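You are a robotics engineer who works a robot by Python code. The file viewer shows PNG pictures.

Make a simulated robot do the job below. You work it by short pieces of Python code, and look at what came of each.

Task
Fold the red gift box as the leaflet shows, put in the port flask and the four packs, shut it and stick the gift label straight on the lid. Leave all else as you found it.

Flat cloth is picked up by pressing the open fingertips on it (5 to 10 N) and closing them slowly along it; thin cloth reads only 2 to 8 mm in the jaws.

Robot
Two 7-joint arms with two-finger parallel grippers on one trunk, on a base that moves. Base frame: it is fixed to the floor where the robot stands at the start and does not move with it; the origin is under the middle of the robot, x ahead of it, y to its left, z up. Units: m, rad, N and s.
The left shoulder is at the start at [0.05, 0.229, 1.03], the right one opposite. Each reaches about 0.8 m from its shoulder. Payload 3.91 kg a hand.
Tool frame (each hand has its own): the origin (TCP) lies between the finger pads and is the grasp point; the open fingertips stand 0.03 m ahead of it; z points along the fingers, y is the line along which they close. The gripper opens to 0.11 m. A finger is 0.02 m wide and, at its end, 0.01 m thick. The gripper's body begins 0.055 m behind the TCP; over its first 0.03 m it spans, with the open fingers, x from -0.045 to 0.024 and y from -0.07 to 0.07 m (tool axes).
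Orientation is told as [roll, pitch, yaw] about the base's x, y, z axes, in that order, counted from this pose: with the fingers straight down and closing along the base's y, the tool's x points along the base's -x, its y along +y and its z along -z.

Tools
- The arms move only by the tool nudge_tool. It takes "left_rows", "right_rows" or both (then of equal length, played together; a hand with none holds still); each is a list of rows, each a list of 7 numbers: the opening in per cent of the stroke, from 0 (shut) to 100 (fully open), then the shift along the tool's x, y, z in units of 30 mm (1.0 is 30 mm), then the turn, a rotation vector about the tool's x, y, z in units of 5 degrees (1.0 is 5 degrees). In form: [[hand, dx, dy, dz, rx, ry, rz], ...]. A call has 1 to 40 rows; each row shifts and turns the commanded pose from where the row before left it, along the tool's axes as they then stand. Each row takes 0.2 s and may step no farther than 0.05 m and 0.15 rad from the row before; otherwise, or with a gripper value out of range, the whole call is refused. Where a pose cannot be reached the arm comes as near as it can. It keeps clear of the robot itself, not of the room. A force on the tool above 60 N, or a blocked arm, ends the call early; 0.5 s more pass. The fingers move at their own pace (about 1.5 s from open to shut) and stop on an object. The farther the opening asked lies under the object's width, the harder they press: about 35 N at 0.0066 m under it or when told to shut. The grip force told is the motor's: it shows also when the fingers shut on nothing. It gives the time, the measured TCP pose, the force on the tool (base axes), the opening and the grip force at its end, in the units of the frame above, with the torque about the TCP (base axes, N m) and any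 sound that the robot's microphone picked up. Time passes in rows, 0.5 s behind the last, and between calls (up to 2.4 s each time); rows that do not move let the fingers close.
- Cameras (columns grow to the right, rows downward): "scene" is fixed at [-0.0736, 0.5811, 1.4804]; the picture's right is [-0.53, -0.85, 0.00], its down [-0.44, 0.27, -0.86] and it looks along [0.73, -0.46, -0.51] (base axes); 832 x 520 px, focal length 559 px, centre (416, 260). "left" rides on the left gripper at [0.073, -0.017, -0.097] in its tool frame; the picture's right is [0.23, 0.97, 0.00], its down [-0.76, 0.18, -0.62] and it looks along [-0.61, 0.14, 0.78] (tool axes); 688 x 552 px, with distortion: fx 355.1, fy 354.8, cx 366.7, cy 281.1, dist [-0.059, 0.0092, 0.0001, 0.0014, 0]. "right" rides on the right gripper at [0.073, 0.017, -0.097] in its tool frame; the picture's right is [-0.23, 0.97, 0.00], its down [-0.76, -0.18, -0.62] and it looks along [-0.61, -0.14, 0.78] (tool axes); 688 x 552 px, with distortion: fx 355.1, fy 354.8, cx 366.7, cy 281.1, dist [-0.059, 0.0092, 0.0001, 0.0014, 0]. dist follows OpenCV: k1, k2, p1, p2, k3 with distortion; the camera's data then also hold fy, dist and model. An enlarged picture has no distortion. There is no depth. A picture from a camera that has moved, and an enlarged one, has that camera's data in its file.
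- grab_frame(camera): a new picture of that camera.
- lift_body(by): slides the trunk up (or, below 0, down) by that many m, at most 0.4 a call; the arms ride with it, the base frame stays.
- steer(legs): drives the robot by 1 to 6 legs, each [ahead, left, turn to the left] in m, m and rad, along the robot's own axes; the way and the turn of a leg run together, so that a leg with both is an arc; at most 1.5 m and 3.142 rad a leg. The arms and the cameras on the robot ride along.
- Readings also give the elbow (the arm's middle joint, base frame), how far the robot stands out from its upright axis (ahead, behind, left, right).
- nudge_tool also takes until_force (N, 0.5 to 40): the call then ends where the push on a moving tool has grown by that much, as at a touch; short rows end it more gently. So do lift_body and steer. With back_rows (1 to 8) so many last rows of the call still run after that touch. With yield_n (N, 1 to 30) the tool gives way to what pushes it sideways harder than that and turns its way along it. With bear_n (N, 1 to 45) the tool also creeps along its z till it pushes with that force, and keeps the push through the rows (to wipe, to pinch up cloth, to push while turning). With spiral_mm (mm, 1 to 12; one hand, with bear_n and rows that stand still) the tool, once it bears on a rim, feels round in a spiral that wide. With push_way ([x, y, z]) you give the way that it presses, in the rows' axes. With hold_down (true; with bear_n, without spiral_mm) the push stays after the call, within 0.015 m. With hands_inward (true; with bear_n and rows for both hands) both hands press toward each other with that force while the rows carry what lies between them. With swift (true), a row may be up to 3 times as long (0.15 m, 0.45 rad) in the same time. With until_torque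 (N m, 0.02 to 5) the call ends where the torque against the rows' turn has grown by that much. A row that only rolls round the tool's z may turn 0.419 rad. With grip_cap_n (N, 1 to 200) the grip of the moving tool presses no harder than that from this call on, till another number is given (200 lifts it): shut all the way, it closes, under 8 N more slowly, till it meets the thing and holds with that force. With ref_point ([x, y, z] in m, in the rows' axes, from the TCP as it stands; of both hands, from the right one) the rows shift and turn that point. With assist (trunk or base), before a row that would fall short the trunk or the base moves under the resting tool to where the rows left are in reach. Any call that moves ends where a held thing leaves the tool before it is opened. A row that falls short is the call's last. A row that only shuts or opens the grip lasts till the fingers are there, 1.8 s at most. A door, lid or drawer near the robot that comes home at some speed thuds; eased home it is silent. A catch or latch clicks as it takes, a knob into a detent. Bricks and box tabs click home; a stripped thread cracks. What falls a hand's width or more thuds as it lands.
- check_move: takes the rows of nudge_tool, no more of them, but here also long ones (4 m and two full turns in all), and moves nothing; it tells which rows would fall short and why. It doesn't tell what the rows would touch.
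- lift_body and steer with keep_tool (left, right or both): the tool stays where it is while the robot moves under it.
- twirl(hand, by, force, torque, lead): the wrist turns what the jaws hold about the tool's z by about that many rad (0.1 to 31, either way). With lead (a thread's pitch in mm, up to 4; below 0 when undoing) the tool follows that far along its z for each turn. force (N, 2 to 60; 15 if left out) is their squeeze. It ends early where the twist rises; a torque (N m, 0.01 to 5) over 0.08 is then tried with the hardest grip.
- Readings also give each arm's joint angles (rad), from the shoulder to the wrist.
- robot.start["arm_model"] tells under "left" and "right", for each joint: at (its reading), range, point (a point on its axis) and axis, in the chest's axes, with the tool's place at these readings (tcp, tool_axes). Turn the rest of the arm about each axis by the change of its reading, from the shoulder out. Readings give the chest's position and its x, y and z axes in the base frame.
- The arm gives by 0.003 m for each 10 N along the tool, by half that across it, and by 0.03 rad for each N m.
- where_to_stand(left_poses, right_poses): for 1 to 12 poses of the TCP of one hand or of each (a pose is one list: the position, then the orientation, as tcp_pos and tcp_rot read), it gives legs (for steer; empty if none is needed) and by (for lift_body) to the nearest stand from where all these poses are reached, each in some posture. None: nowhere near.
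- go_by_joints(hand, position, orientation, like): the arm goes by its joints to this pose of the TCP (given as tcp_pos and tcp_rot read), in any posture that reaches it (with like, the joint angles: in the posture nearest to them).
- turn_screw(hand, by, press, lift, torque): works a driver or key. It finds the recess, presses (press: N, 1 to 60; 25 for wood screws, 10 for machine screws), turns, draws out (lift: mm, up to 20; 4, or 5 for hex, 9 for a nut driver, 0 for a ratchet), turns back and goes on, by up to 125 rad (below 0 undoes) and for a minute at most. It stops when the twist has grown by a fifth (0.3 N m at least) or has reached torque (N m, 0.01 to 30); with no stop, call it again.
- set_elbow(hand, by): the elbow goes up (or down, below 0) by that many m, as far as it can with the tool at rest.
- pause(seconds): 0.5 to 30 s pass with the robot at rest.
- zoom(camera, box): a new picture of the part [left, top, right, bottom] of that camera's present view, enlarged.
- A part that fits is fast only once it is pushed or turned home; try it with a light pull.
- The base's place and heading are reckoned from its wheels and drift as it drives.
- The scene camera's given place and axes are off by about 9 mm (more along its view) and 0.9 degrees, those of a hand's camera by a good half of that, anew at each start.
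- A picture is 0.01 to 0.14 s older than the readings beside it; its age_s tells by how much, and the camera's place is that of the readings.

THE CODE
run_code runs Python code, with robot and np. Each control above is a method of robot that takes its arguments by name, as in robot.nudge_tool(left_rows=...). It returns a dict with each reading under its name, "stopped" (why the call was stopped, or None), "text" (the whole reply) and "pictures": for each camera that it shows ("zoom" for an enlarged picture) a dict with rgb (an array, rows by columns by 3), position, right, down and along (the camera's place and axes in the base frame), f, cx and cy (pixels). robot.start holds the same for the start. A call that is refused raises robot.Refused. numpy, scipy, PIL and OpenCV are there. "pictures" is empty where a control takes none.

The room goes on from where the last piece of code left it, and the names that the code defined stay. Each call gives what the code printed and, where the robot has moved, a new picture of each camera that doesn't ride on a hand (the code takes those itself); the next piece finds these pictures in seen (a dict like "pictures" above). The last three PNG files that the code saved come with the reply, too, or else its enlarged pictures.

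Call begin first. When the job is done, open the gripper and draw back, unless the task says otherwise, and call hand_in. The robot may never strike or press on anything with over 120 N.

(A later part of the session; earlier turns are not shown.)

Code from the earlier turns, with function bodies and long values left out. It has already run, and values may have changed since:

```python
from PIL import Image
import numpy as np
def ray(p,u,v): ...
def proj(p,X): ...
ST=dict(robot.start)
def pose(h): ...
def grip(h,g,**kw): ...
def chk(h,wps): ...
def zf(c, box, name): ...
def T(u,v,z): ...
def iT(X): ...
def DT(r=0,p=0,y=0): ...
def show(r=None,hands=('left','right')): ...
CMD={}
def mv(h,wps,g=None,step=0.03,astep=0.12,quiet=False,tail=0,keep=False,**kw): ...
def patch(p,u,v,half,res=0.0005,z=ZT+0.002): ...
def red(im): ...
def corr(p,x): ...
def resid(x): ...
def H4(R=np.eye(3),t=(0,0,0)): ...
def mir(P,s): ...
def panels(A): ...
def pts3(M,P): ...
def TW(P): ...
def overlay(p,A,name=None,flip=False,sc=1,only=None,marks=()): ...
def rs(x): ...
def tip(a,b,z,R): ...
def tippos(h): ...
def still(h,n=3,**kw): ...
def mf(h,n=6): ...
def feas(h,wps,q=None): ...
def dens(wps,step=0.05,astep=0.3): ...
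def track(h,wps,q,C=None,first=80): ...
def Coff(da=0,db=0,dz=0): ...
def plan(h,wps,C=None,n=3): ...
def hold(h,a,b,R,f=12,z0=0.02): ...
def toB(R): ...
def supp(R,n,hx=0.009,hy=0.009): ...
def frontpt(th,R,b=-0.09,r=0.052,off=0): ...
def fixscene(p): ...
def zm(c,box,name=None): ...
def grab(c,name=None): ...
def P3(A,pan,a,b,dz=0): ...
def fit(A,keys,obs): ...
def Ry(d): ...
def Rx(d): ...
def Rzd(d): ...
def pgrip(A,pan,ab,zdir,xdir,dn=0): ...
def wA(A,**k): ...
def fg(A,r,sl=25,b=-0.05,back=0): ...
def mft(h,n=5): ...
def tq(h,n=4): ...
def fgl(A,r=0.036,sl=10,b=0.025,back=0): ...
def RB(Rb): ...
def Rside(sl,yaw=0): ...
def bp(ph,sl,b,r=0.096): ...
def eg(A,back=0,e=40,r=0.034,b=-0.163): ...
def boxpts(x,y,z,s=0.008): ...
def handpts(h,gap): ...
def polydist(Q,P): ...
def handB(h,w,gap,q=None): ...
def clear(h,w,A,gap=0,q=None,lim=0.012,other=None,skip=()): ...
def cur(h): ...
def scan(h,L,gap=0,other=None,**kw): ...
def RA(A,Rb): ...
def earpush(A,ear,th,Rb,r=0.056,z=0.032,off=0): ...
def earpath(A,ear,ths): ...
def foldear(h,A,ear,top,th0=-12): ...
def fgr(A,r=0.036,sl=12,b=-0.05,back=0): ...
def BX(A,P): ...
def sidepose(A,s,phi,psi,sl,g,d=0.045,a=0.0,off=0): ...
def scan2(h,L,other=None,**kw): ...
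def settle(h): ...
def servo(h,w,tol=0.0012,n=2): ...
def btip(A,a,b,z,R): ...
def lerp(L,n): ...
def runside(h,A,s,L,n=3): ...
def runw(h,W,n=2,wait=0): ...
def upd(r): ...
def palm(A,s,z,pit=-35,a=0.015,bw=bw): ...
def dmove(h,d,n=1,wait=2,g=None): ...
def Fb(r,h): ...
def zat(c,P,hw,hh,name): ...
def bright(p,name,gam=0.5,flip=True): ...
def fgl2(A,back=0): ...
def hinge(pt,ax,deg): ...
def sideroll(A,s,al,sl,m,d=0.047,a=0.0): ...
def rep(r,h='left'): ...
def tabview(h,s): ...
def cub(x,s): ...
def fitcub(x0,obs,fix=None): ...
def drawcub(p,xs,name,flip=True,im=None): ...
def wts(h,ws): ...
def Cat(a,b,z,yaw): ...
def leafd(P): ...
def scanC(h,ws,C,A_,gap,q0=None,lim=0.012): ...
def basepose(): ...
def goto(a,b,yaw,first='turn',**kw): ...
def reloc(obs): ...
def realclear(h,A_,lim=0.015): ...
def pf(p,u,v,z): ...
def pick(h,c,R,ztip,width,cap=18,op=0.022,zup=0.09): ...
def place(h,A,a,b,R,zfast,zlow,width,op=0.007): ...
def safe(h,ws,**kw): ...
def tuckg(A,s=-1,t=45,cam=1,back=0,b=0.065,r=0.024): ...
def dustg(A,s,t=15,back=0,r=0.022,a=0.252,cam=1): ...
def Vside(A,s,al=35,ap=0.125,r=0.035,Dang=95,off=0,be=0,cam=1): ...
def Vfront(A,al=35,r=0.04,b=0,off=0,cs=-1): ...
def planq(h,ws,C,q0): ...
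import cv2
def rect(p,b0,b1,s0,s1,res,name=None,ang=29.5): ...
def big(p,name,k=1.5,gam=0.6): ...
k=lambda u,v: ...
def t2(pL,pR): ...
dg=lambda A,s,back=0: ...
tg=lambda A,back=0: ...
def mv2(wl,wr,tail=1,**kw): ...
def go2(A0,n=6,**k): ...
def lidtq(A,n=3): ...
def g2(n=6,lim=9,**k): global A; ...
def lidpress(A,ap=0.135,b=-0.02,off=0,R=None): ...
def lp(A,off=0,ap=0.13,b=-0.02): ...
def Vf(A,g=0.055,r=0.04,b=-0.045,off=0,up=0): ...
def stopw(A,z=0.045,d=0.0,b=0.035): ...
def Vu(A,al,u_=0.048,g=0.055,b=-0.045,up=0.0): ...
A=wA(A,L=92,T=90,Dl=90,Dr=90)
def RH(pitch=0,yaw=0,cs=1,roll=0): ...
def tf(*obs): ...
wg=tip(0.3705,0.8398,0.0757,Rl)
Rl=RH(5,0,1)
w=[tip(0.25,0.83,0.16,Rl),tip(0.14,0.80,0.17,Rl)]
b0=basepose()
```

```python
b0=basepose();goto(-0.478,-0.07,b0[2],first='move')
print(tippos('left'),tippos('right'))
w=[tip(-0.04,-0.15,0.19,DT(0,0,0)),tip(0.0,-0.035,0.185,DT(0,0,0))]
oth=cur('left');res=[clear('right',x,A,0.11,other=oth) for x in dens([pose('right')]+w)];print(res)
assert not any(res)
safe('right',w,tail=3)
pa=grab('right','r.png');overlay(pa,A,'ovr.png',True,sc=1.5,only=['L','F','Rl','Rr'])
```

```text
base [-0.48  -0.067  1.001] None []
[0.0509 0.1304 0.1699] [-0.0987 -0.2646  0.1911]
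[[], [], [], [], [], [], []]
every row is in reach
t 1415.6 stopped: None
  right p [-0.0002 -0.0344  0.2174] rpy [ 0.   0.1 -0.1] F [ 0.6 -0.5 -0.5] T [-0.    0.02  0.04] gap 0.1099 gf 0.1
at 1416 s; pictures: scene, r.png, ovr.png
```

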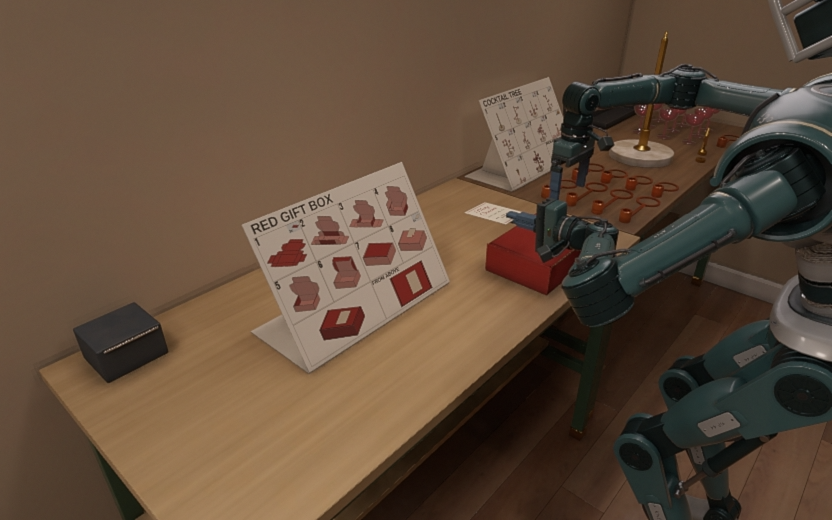

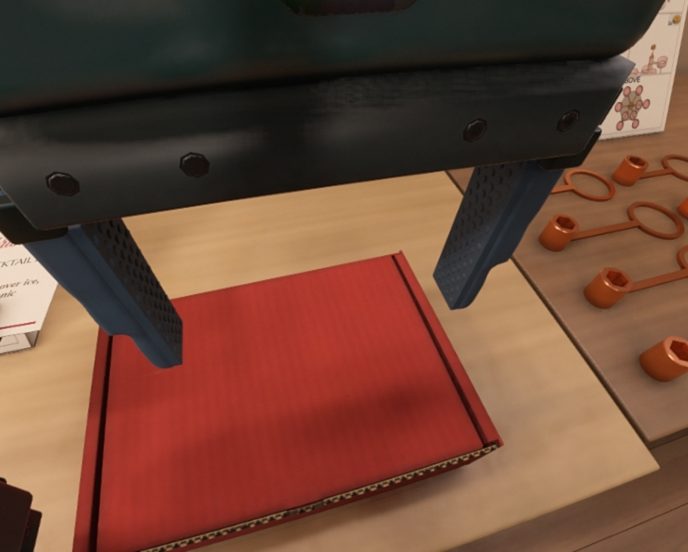

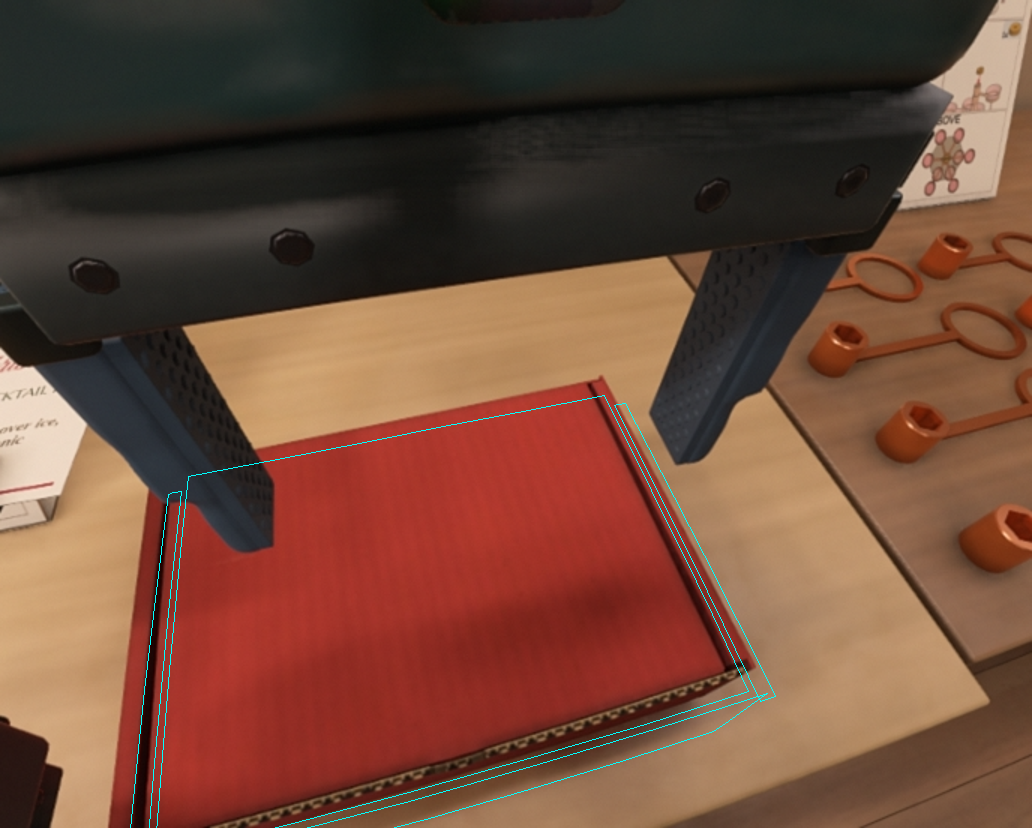

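```python
w=[tip(-0.02,-0.03,0.20,DT(0,0,0))]
assert not any(clear('right',x,A,0.11,other=cur('left')) for x in w)
safe('right',w,g=0,tail=8)
pa=grab('right','r.png')
za=zf('right',(70,220,540,552),'za.png');big(za,'za2.png',1.5,0.7)
```

```text
every row is in reach
t 1417.9 stopped: None
  right p [-0.0187 -0.0304  0.2284] rpy [ 0.  -0.1  0.3] F [0.4 0.8 1. ] T [ 0.01  0.02 -0.02] gap 0.0453 gf 0.0
at 1418 s; pictures: scene, r.png, za.png, za2.png
```

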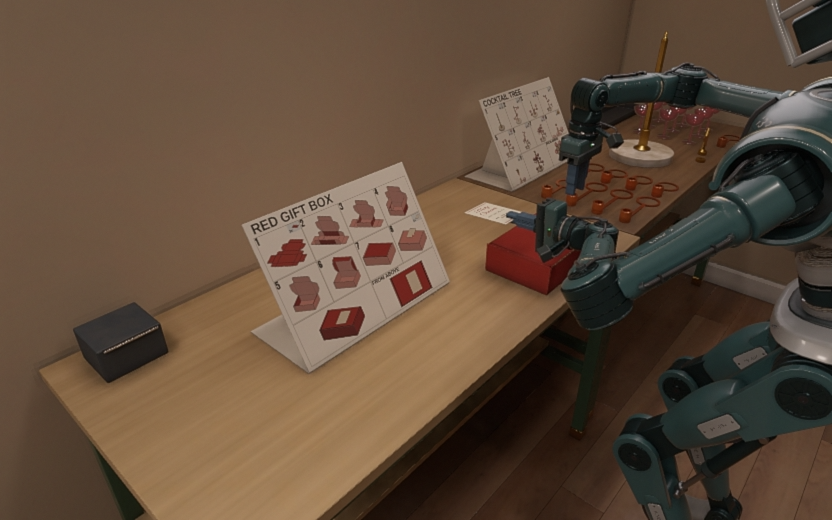

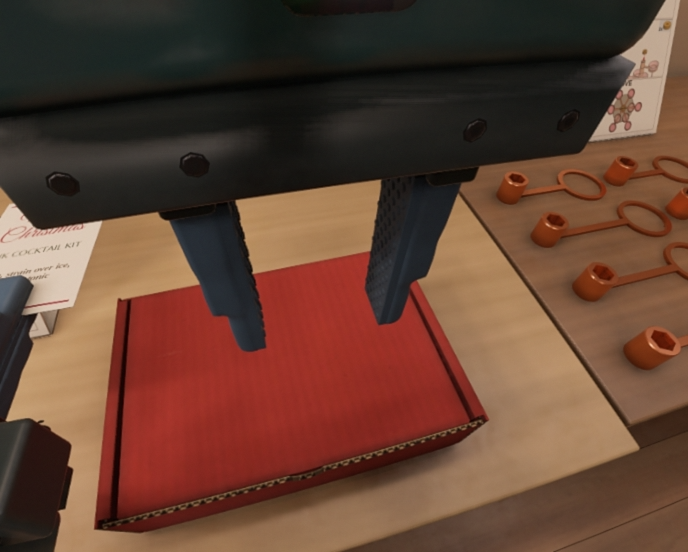

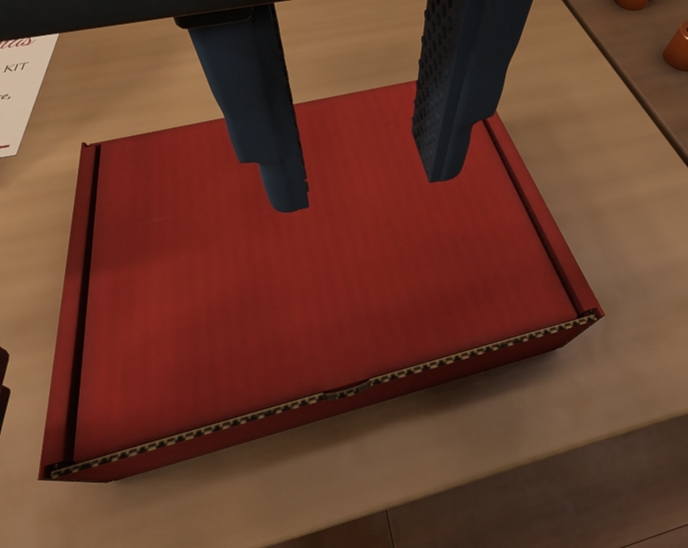

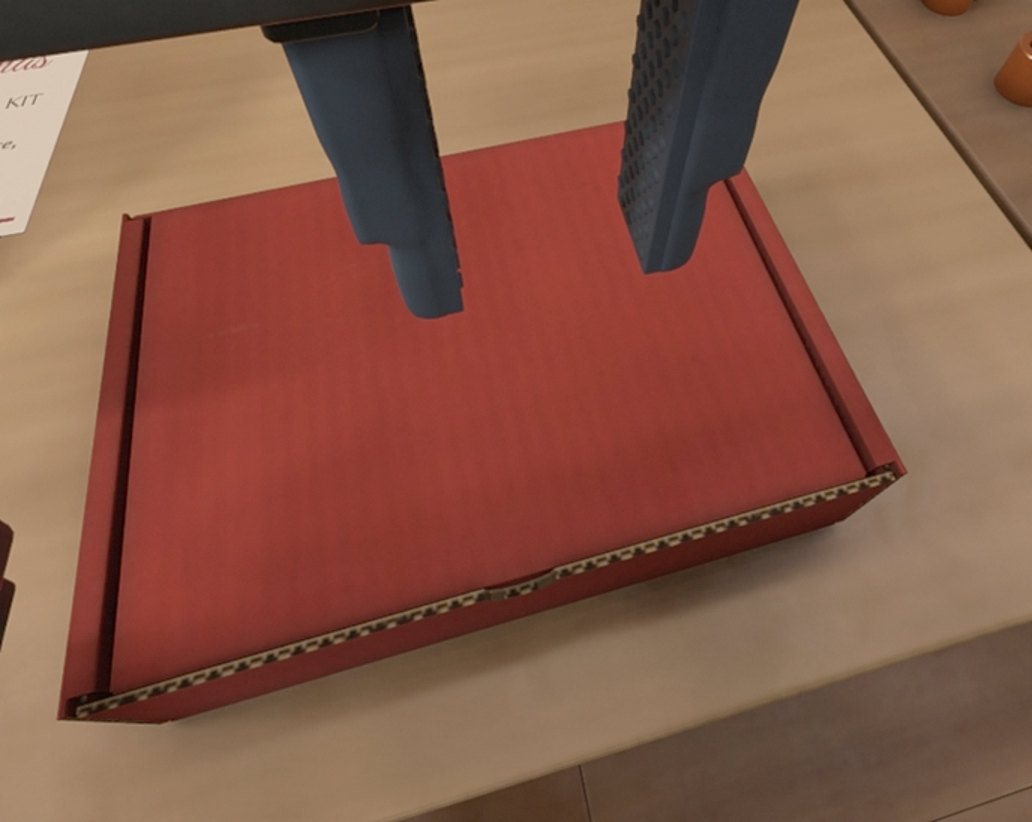

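```python
grip('right',0);still('right',2)
def orth(p,z,a0,a1,b0,b1,res=0.0003,name=None,gam=0.7):
    As=np.arange(a1,a0,-res);Bs=np.arange(b1,b0,-res);Bm,Am=np.meshgrid(Bs,As)
    X=np.stack([Am,Bm,np.full_like(Am,z)],-1).reshape(-1,3)
    q=proj(p,TW(X)).reshape(len(As),len(Bs),2).astype(np.float32)
    im=cv2.remap(np.asarray(p['rgb']).astype(np.uint8),q[...,0],q[...,1],cv2.INTER_CUBIC)
    im=((im/255.)**gam*255).astype(np.uint8)
    if name: Image.fromarray(im).save(name)
    return im,(lambda u,v:np.array([a1-v*res,b1-u*res]))
za=zf('right',(70,220,540,552),'za.png')
im,cv=orth(za,0.075,-0.085,0.135,-0.16,0.14,name='o.png')
```

```text
t 1419.7 stopped: None
  right p [-0.0187 -0.0304  0.2284] rpy [ 0.  -0.1  0.3] F [1.  0.1 0.1] T [0.   0.04 0.04] gap 0.0 gf 27.7
at 1420 s; pictures: scene, za.png, o.png
```

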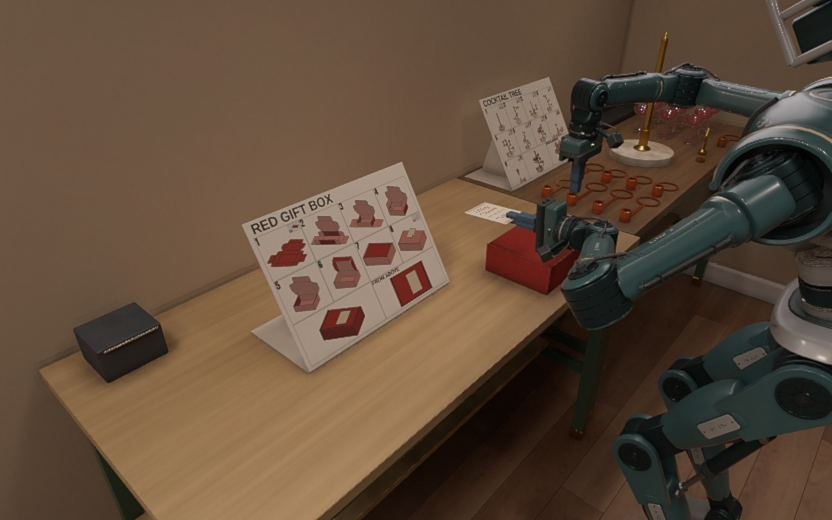

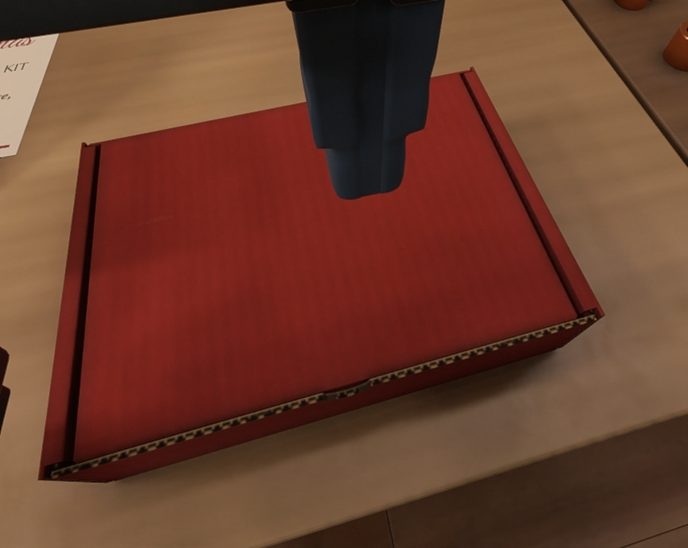

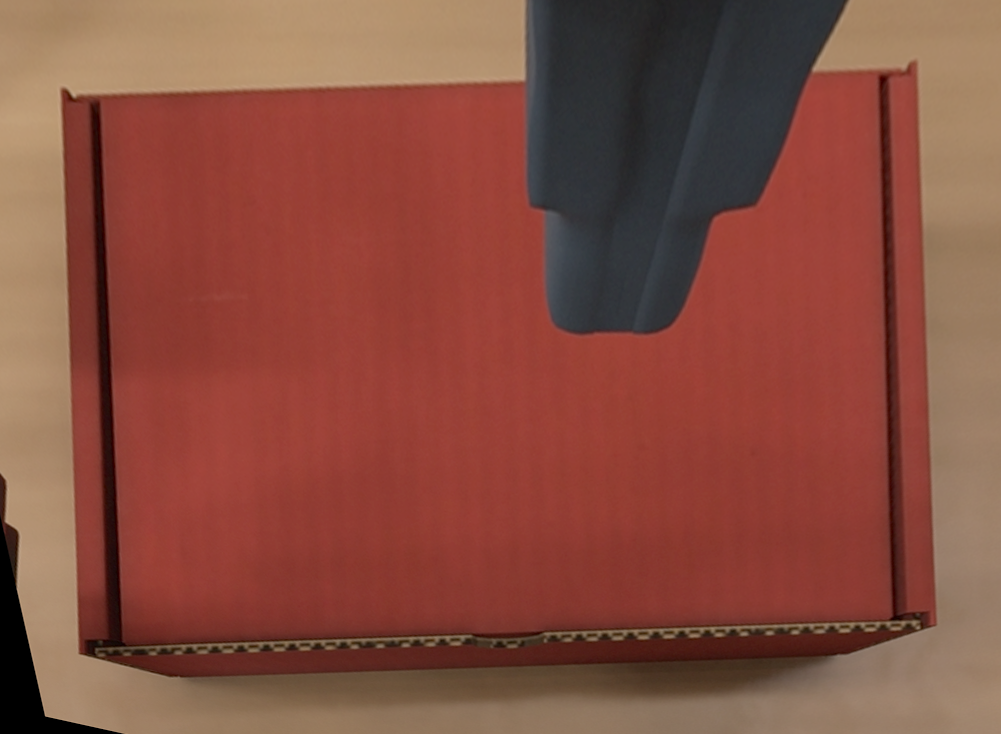

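```python
Cs=np.array([cv(*x) for x in [(62,89),(916,61),(937,625),(80,654)]]);BC=Cs.mean(0);BY=1.92
# shift the box model to the new measurement
H=P3(A,'L',.157,0);print(BC,H)
A=wA(A,yaw=BY);H=P3(A,'L',.157,0);Ht=BC+(Rzd(BY)@[0.0815,0,0])[:2];A=wA(A,a=A['a']+Ht[0]-H[0],b=A['b']+Ht[1]-H[1])
def BP(a,b,z): v=Rzd(BY)@np.array([a,b,0]);return np.array([BC[0]+v[0],BC[1]+v[1],z])
LL=0.1138;INS=0.0185;TH=10;ZL=0.0755
def lab(dz=0,th=TH,da=0,db=0,dy=0):
    R=RH(th,BY+dy,1);far=BP(LL/2+da,-0.0198+db,ZL+dz)
    return tip(*(far-(LL-INS)*toB(R)[:,2]),R)
Rp=DT(0,0,90+BY)
wr=[tip(0.03,-0.10,0.20,DT(0,0,45)),tip(*BP(0.05,-0.05,0.17),Rp)]
wl=[tip(0.0,0.10,0.165,RH(8,1,1)),lab(0.045),lab(0.02)]
res=[clear('right',x,A,0.0,other=cur('left')) for x in dens([pose('right')]+wr)];print(res);assert not any(res)
oth=handB('right',wr[-1],0.0)
res=[clear('left',x,A,0.0,other=oth) for x in dens([pose('left')]+wl)];print(res)
chk('right',wr+[tip(*BP(0.052,-0.02,0.076),Rp)]);chk('left',wl+[lab(0),tip(*(iT(lab(0)[0])+[-0.03,0,0]),lab(0)[1])])
```

```text
[ 0.0278 -0.0096] [ 0.1009 -0.0156  0.0734]
[[], [], [], [], [], [], []]
[[], [], [], [], [], [], []]
every row is in reach
every row is in reach
at 1420 s; pictures: scene
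```

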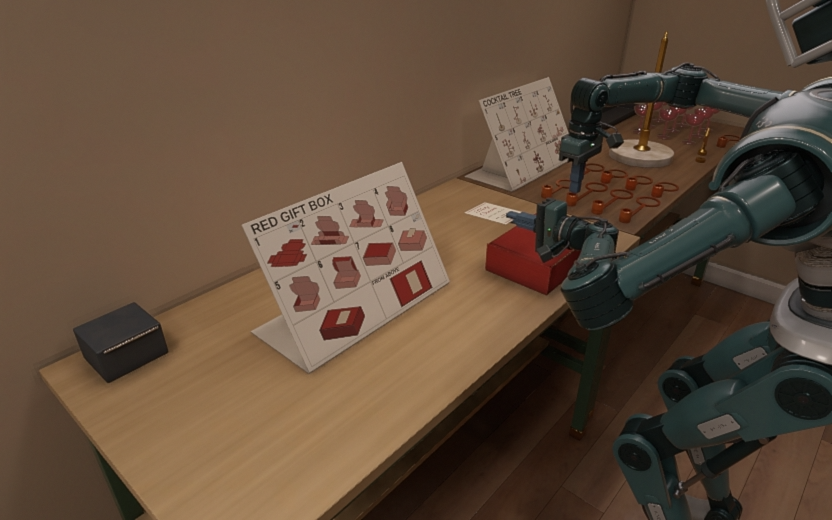

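```python
mv('right',wr,keep=True,quiet=True)
w=tip(*BP(0.052,-0.02,0.085),Rp)
assert not clear('right',w,None,0.0,other=cur('left'))
mv('right',[tip(*BP(0.052,-0.02,0.12),Rp),w],step=0.015,keep=True,quiet=True,tail=1);servo('right',w)
r=mv('right',[tip(*BP(0.052,-0.02,0.072),Rp)],step=0.001,keep=True,until_force=2,quiet=True)
print(tippos('right'),mft('right'))
mv('right',[tip(*BP(0.052,-0.02,0.12),Rp),tip(*BP(0.03,-0.065,0.175),Rp)],step=0.015,quiet=True,tail=1)
oth=cur('right');res=[clear('left',x,A,0.0,other=oth) for x in dens([pose('left')]+wl)];print(res);assert not any(res)
mv('left',wl,step=0.015,tail=2);servo('left',wl[-1],tol=0.0008,n=3)
pr=grab('right','r.png');pl=grab('left','l.png')
```

```text
t 1429.9 stopped: stopped in row 13 (right hand): the force on the tool changed by as much as was asked; the commanded pose now lies on the row's line, as far along as the tool got
  right p [ 0.0807 -0.0296  0.106 ] rpy [-0.1 -0.2 92.2] F [0.2 0.3 0.2] T [-0.01 -0.02 -0.01] gap 0.0 gf 27.4
  ## stopped in row 13 (right hand): the force on the tool changed by as much as was asked; the commanded pose now lies on the row's line, as far along as the tool got
[ 0.0807 -0.0296  0.076 ] (array([-0.2,  0. ,  0.3]), array([ 0.05, -0.01,  0.  ]))
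[[], [], [], [], [], [], []]
t 1436.6 stopped: None
  left p [-0.0373 -0.0301  0.1163] rpy [ 80.   -0.5 -88.2] F [ 0.  -0.5  0. ] T [ 0.01 -0.03  0.  ] gap 0.0 gf 30.2
at 1440 s; pictures: scene, r.png, l.png
```

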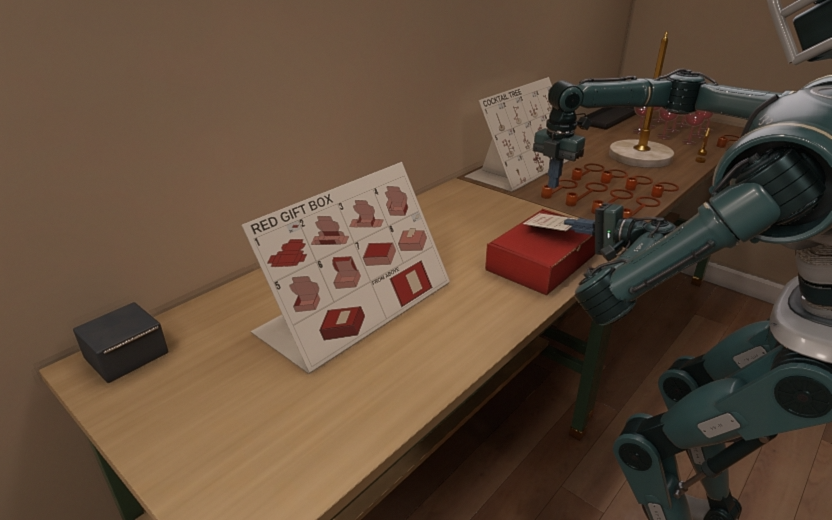

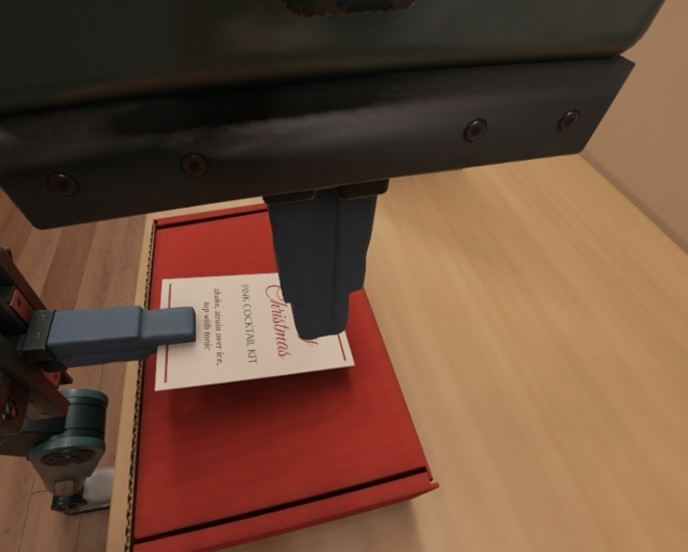

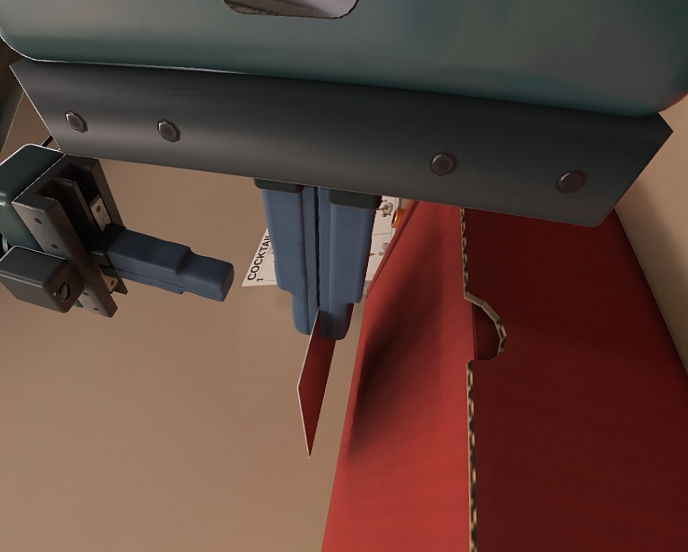

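```python
v1=zf('right',(120,230,440,486),'v1.png')
w=tip(*BP(0.02,0.015,0.165),Rp);assert not clear('right',w,A,0.0,other=cur('left'))
safe('right',[w],step=0.015,tail=3,quiet=True)
v2=zf('right',(140,300,455,552),'v2.png')
```

```text
every row is in reach
at 1442 s; pictures: scene, v1.png, v2.png
```

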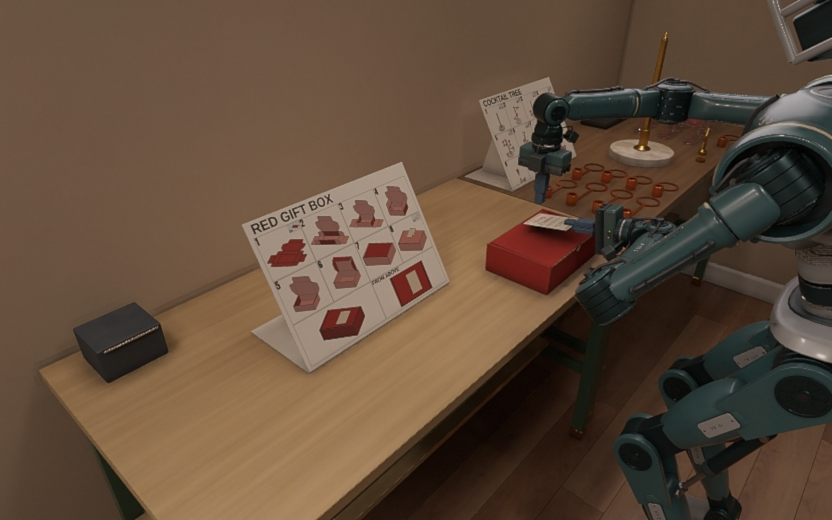

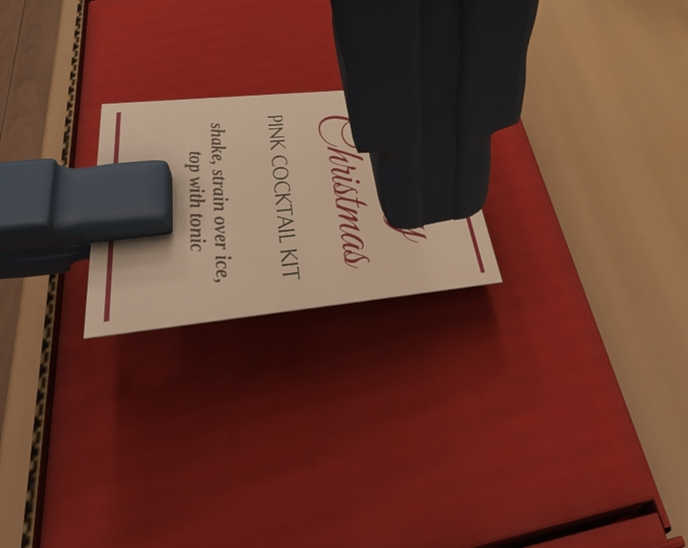

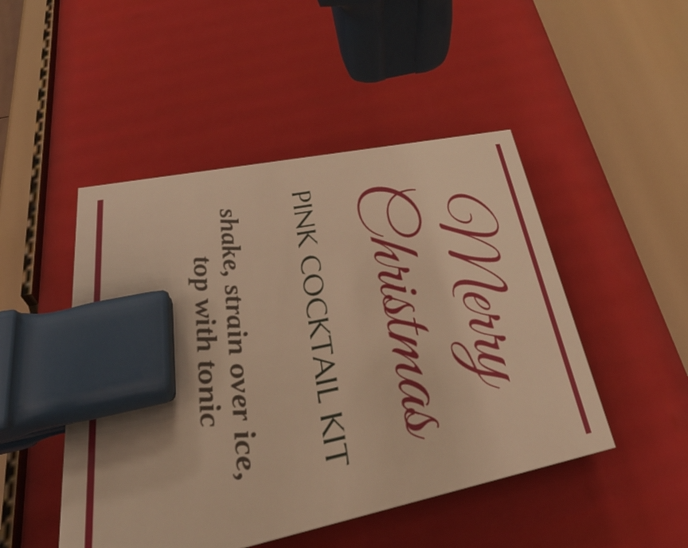

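```python
def toBox(X): v=Rzd(-BY)@(np.array(X)-[BC[0],BC[1],0]);return np.round(v,4)
pL,RL=pose('left');nL=RL[:,1]
def onlab(p,u,v):
    o,d=ray(p,p['rgb'].shape[1]-1-u,p['rgb'].shape[0]-1-v);t=((pL-o)@nL)/(d@nL);return o+t*d
obsL={'NL':[(v1,101.5,104),(v2,78.5,188)],'NR':[(v1,83.5,338)],'FR':[(v1,502,282),(v2,615,447)],'FL':[(v2,511,130)]}
for n,o in obsL.items():
    print(n,[toBox(iT(onlab(*x))) for x in o],[np.round(RL.T@(onlab(*x)-pL),4) for x in o],toBox(tf(*o)[0]) if len(o)>1 else '')
print(toBox(tippos('left')))
# box edges seen in the same views
for p,pts in[(v1,[(521,122),(667,528),(77,5),(26,540)]),(v2,[(535,3),(686,385),(46,3),(8,540)])]:
    print([toBox(pf(p,u,v,0.075)) for u,v in pts])
```

```text
NL [array([-0.058 ,  0.0194,  0.1167]), array([-0.0575,  0.02  ,  0.1166])] [array([0.0397, 0.    , 0.0088]), array([0.0403, 0.    , 0.0093])] [-0.0583  0.0206  0.1152]
NR [array([-0.0587, -0.0562,  0.1166])] [array([-0.0359,  0.    ,  0.0081])] 
FR [array([ 0.0529, -0.0575,  0.0968]), array([ 0.0528, -0.0563,  0.0969])] [array([-0.0372, -0.    ,  0.1214]), array([-0.0361, -0.    ,  0.1214])] [ 0.0535 -0.0563  0.0939]
FL [array([0.0538, 0.0186, 0.097 ])] [array([ 0.0388, -0.    ,  0.1223])] 
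[-0.0371 -0.0203  0.1129]
[array([0.0818, 0.0109, 0.075 ]), array([ 0.081 , -0.1252,  0.075 ]), array([-0.0871,  0.1122,  0.075 ]), array([-0.0863, -0.0903,  0.075 ])]
[array([0.0826, 0.0705, 0.075 ]), array([ 0.0811, -0.048 ,  0.075 ]), array([-0.0862,  0.1092,  0.075 ]), array([-0.0846, -0.042 ,  0.075 ])]
at 1442 s; pictures: none, as the robot has not moved
```

```python
zz=zf('left',(250,340,370,480),'z.png')
for n,c in [('NL',(0.040,0,0.009)),('FL',(0.0388,0,0.1223))]:
    for y in (0,-0.002):
        q=proj(zz,pL+RL@np.array([c[0],y,c[2]]))[0];print(n,y,np.round([zz['rgb'].shape[1]-1-q[0],zz['rgb'].shape[0]-1-q[1]]))
INS=0.1138-0.0918
labc=lambda dz,th=TH:lab(dz,th,da=0.001-0.0003,db=-0.0198*0-0.0009,dy=0.55)
print(toBox(iT(labc(0.02)[0]+0.03*labc(0.02)[1][:,2])),toBox(iT(labc(0.02)[0]+labc(0.02)[1]@[0.0012,0,0.1218])))
```

```text
NL 0 [269. 193.]
NL -0.002 [293. 199.]
FL 0 [333. 469.]
FL -0.002 [346. 473.]
[-0.0328 -0.0216  0.1114] [ 0.0576 -0.0195  0.0955]
at 1442 s; pictures: z.png
```

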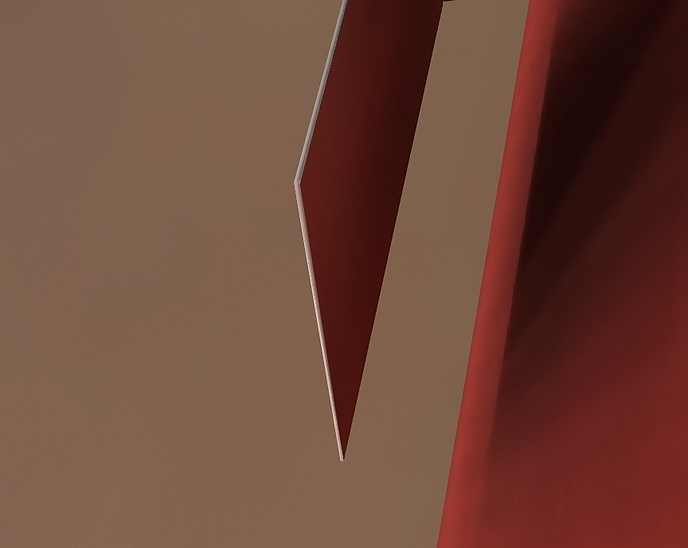

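```python
labc=lambda dz,th=TH:lab(dz,th,da=-0.0011,db=-0.0019,dy=0.55)
mv('left',[labc(0.02),labc(0.005)],step=0.004,keep=True,quiet=True,tail=2);servo('left',labc(0.005),tol=0.0006,n=3)
show(None,('left',));print(toBox(tippos('left')),mft('left'))
w=tip(*BP(0.02,0.0,0.16),Rp);safe('right',[w],step=0.015,tail=3,quiet=True)
v3=zf('right',(140,290,467,552),'v3.png')
zz=zf('left',(250,300,450,500),'z.png');big(zz,'z.png',1,0.6)
```

```text
t 1446.2 stopped: None
  left p [-0.0351 -0.0341  0.1006] rpy [ 80.3  -0.2 -87.6] F [0.6 0.1 0.1] T [ 0.01 -0.03  0.  ] gap 0.0 gf 30.2
[-0.0341 -0.0222  0.0955] (array([-0.1,  0.3, -0.1]), array([0.02, 0.  , 0.01]))
every row is in reach
at 1448 s; pictures: scene, v3.png, z.png
```

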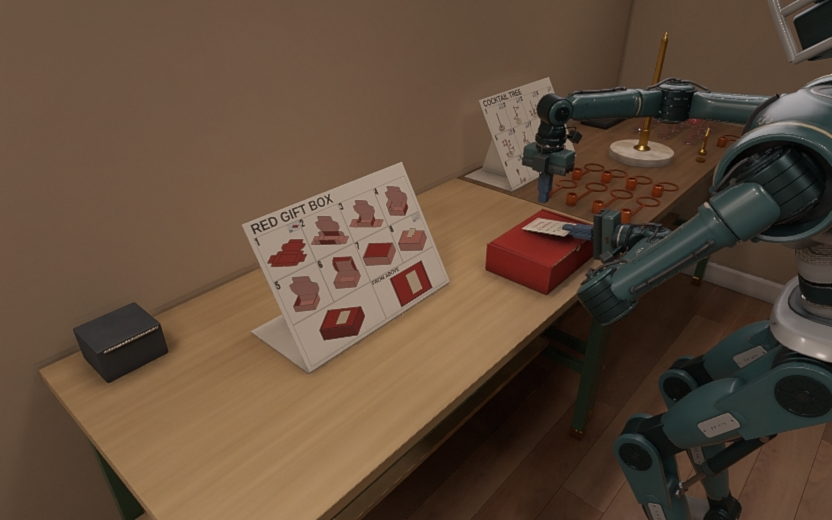

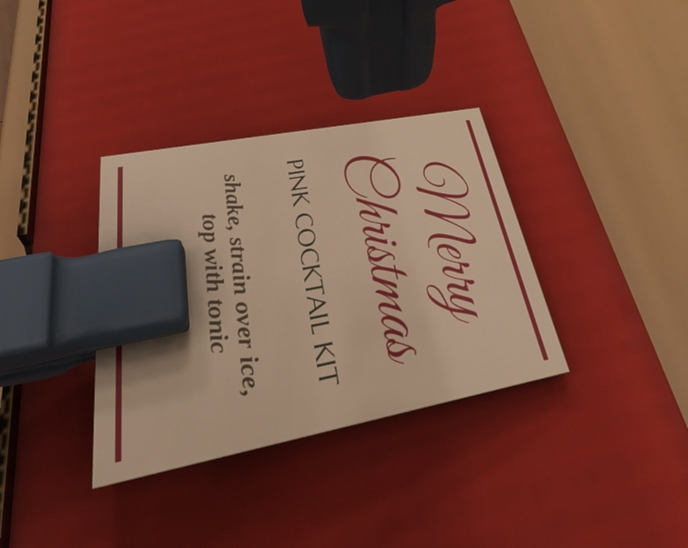

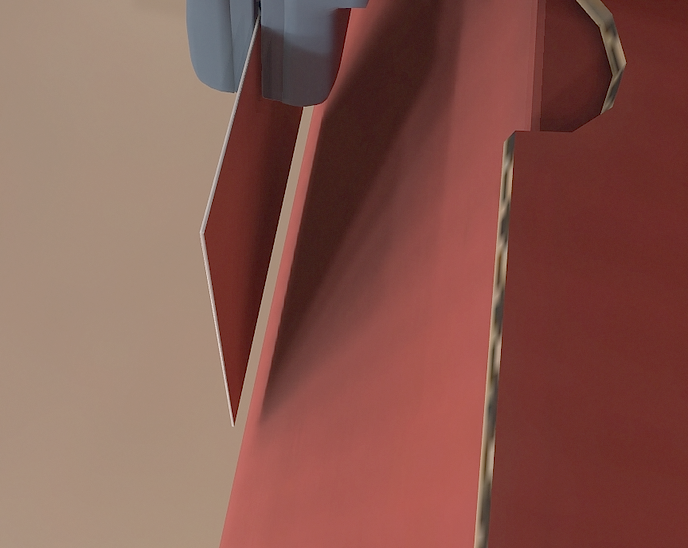

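```python
pL,RL=pose('left');nL=RL[:,1];pL=pL-0.0012*nL*np.sign(nL[2])
Q={n:toBox(iT(onlab(v3,u,v))) for n,(u,v) in {'NL':(101,157),'NR':(92.5,488),'FR':(569,372),'FL':(479,108.5)}.items()};print(Q)
Qc=np.mean(list(Q.values()),0);d=(Q['FL']+Q['FR']-Q['NL']-Q['NR'])/2;e=(Q['NL']+Q['FL']-Q['NR']-Q['FR'])/2
print('centre',Qc,'yaw',np.degrees(np.arctan2(d[1],d[0])),np.degrees(np.arctan2(-e[0],e[1])))
print([toBox(pf(v3,u,v,0.075)) for u,v in [(513,3),(686,425),(40,3),(22,230),(7,400)]])
# height of the lid under the far-left corner from the left camera: corner vs its shadow / lid back edge
o,dd=ray(zz,687-233,547-426);print(zz['f'],np.linalg.norm(T(*BP(0.056,0.018,0.08))-o))
```

```text
{'NL': array([-0.0561,  0.0178,  0.098 ]), 'NR': array([-0.0563, -0.0582,  0.0983]), 'FR': array([ 0.0562, -0.0587,  0.0792]), 'FL': array([0.0563, 0.0171, 0.0789])}
centre [ 0.     -0.0205  0.0886] yaw -0.30571046219806486 -0.11323261841871324
[array([0.0822, 0.0563, 0.075 ]), array([ 0.0814, -0.0756,  0.075 ]), array([-0.0864,  0.0951,  0.075 ]), array([-0.0857,  0.0114,  0.075 ]), array([-0.0857, -0.0324,  0.075 ])]
935.7 0.22225577840517835
at 1448 s; pictures: none, as the robot has not moved
```

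```python
r=dmove('left',(0,0.0005,-0.0037),4,3);print(toBox(tippos('left')),mft('left'))
zz=zf('left',(250,300,450,500),'z.png');big(zz,'z.png',1,0.6)
w=[tip(*BP(0.053,-0.020,0.13),Rp),tip(*BP(0.053,-0.020,0.088),Rp)]
res=[clear('right',x,None,0.0,other=cur('left')) for x in w];print(res);assert not any(res)
safe('right',w,step=0.012,keep=True,tail=2,quiet=True);servo('right',w[-1],tol=0.0008)
print(toBox(tippos('right')))
pr=grab('right','r.png')
```

```text
[-0.0348 -0.0214  0.0933] (array([ 0. , -0.2, -0.2]), array([-0.03, -0.  ,  0.03]))
[[], []]
every row is in reach
[ 0.0538 -0.02    0.0882]
at 1455 s; pictures: scene, z.png, r.png
```

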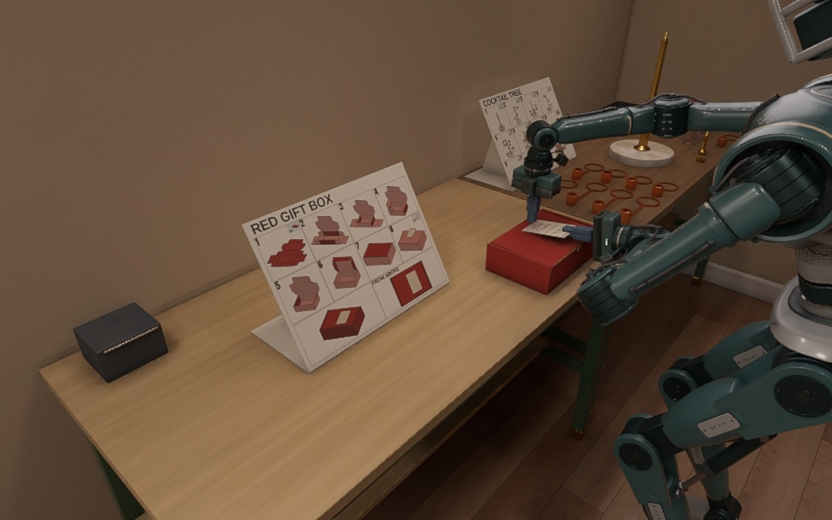

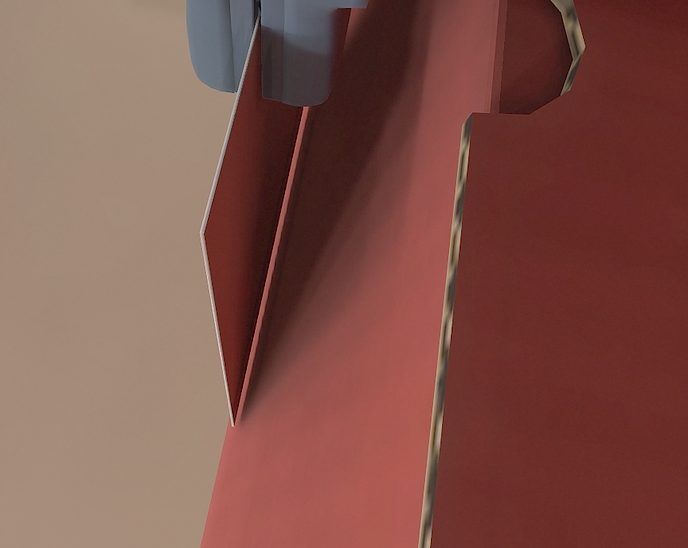

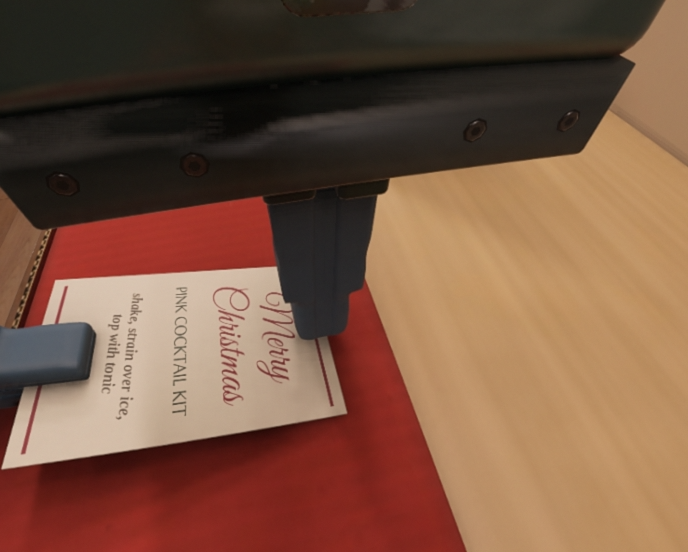

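```python
r=dmove('left',(0.0004,0,-0.0018),2,3);print(toBox(tippos('left')),mft('left'))
mv('right',[tip(*BP(0.0515,-0.020,0.081),Rp)],step=0.003,keep=True,quiet=True,tail=2)
r=still('right',10,bear_n=2,hold_down=True);CMD['right']=None;show(r)
print(toBox(tippos('right')),mft('right'),mft('left'))
zz=zf('left',(250,250,500,500),'z.png');big(zz,'z.png',1,0.6)
pr=grab('right','r.png')
```

```text
[-0.0342 -0.019   0.0917] (array([ 0.1, -0.2, -0.1]), array([ 0.02, -0.02, -0.02]))
t 1460.5 stopped: None
  left p [-0.0353 -0.031   0.0967] rpy [ 80.3   0.1 -87.6] F [ 0.5  0.2 -0.5] T [ 0.03  0.02 -0.02] gap 0.0 gf 30.0
  right p [ 0.0801 -0.0288  0.1084] rpy [-0.1  0.  91.9] F [0.4 0.6 2.3] T [-0.01  0.03  0.03] gap 0.0 gf 27.5
[ 0.0517 -0.0209  0.0784] (array([ 0.1, -0.2,  2.2]), array([-0.01, -0.01,  0.02])) (array([ 0.1, -0.2, -0.9]), array([ 0.04,  0.03, -0.01]))
at 1463 s; pictures: scene, z.png, r.png
```

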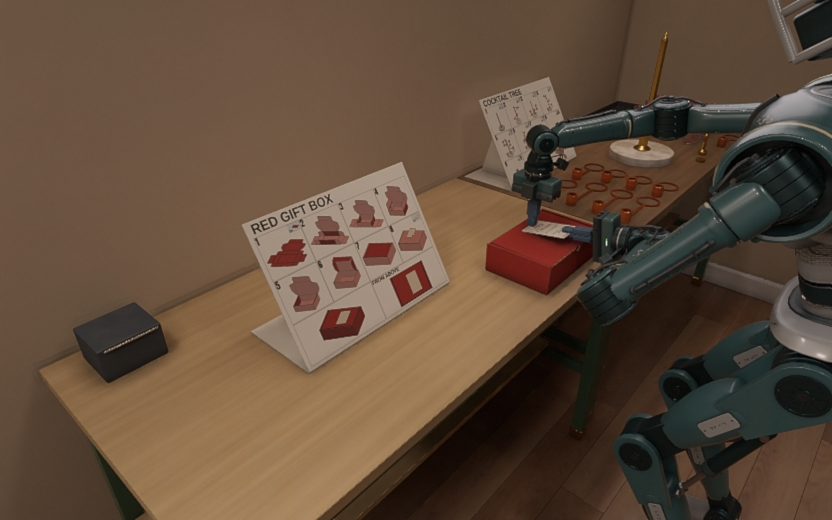

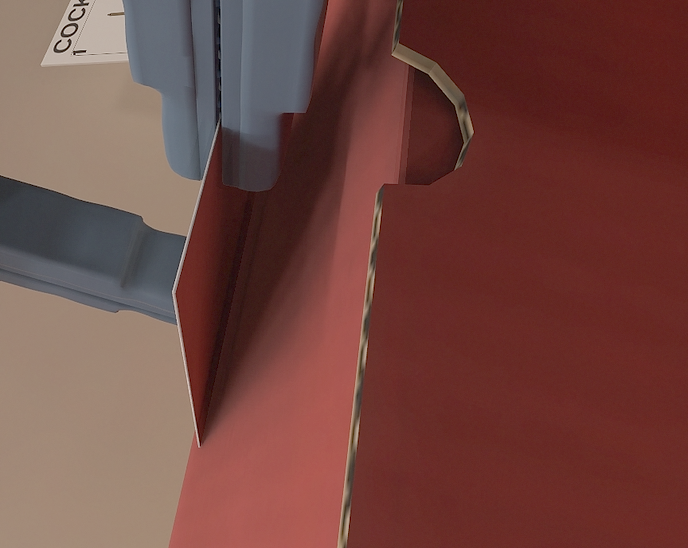

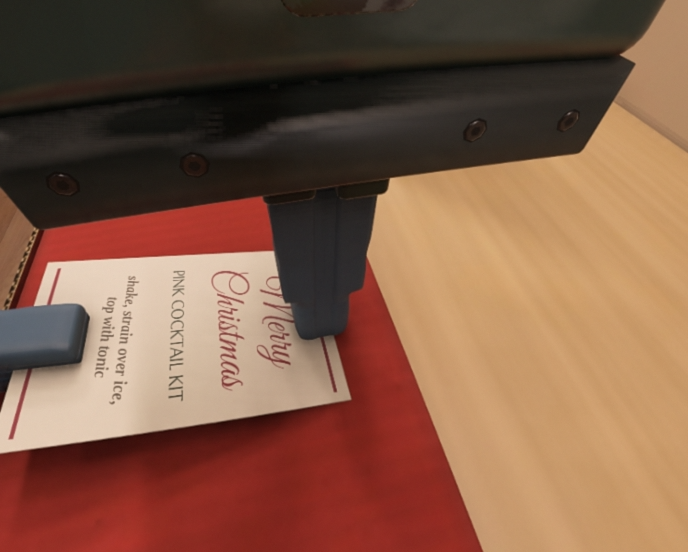

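```python
v4=zf('right',(0,230,380,480),'v4.png')
pL,RL=pose('left');nL=RL[:,1];pL=pL-0.0012*nL*np.sign(nL[2])
print([toBox(iT(onlab(pr,u,v))) for u,v in [(48,262),(351,400),(270,251),(2,452)]])
print([toBox(pf(pr,u,v,0.075)) for u,v in [(370,265),(481,548),(38,232),(8,305)]])
```

```text
[array([-0.0563,  0.0198,  0.0942]), array([ 0.0545, -0.056 ,  0.0752]), array([0.0355, 0.0191, 0.0785]), array([-0.053 , -0.0552,  0.0936])]
[array([0.0803, 0.003 , 0.075 ]), array([ 0.0803, -0.1076,  0.075 ]), array([-0.083 ,  0.0633,  0.075 ]), array([-0.0844,  0.0167,  0.075 ])]
at 1463 s; pictures: v4.png
```

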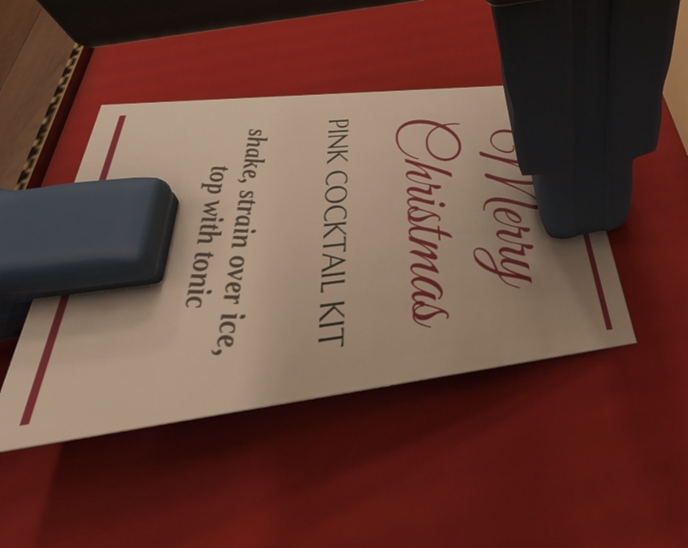

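```python
grip('left',5.5);print(mft('left'),mft('right'),toBox(tippos('right')))
d=Rzd(BY)@np.array([-0.014,0,0]);r=dmove('left',d,7,2);print(toBox(tippos('left')),mft('left'),mft('right'))
zz=zf('left',(250,250,500,500),'z.png');big(zz,'z.png',1,0.6)
r=dmove('left',d,9,3);print(toBox(tippos('left')),mft('left'),mft('right'),toBox(tippos('right')))
zz2=zf('left',(250,250,500,500),'z2.png');big(zz2,'z2.png',1,0.6)
pr=grab('right','r.png')
```

```text
t 1463.3 stopped: None
  left p [-0.0354 -0.0311  0.0968] rpy [ 80.3   0.1 -87.6] F [-0.7 -0.7  0.1] T [-0.02  0.01  0.  ] gap 0.0062 gf 0.1
(array([ 0. ,  0. , -0.2]), array([0.03, 0.01, 0.03])) (array([-0.2, -0.2,  1.9]), array([0.02, 0.03, 0.03])) [ 0.0517 -0.0209  0.0782]
[-0.0491 -0.021   0.0911] (array([-0.3,  0.1, -0.1]), array([ 0.04, -0.01,  0.01])) (array([ 0.3, -0.2,  2.1]), array([-0.01, -0.02,  0.01]))
[-0.063  -0.0222  0.0894] (array([-0.1, -0. ,  0.1]), array([-0.02, -0.02, -0.03])) (array([0.1, 0.3, 2.5]), array([-0.01, -0.01,  0.  ])) [ 0.0532 -0.0211  0.0763]
at 1474 s; pictures: scene, z.png, z2.png, r.png
```

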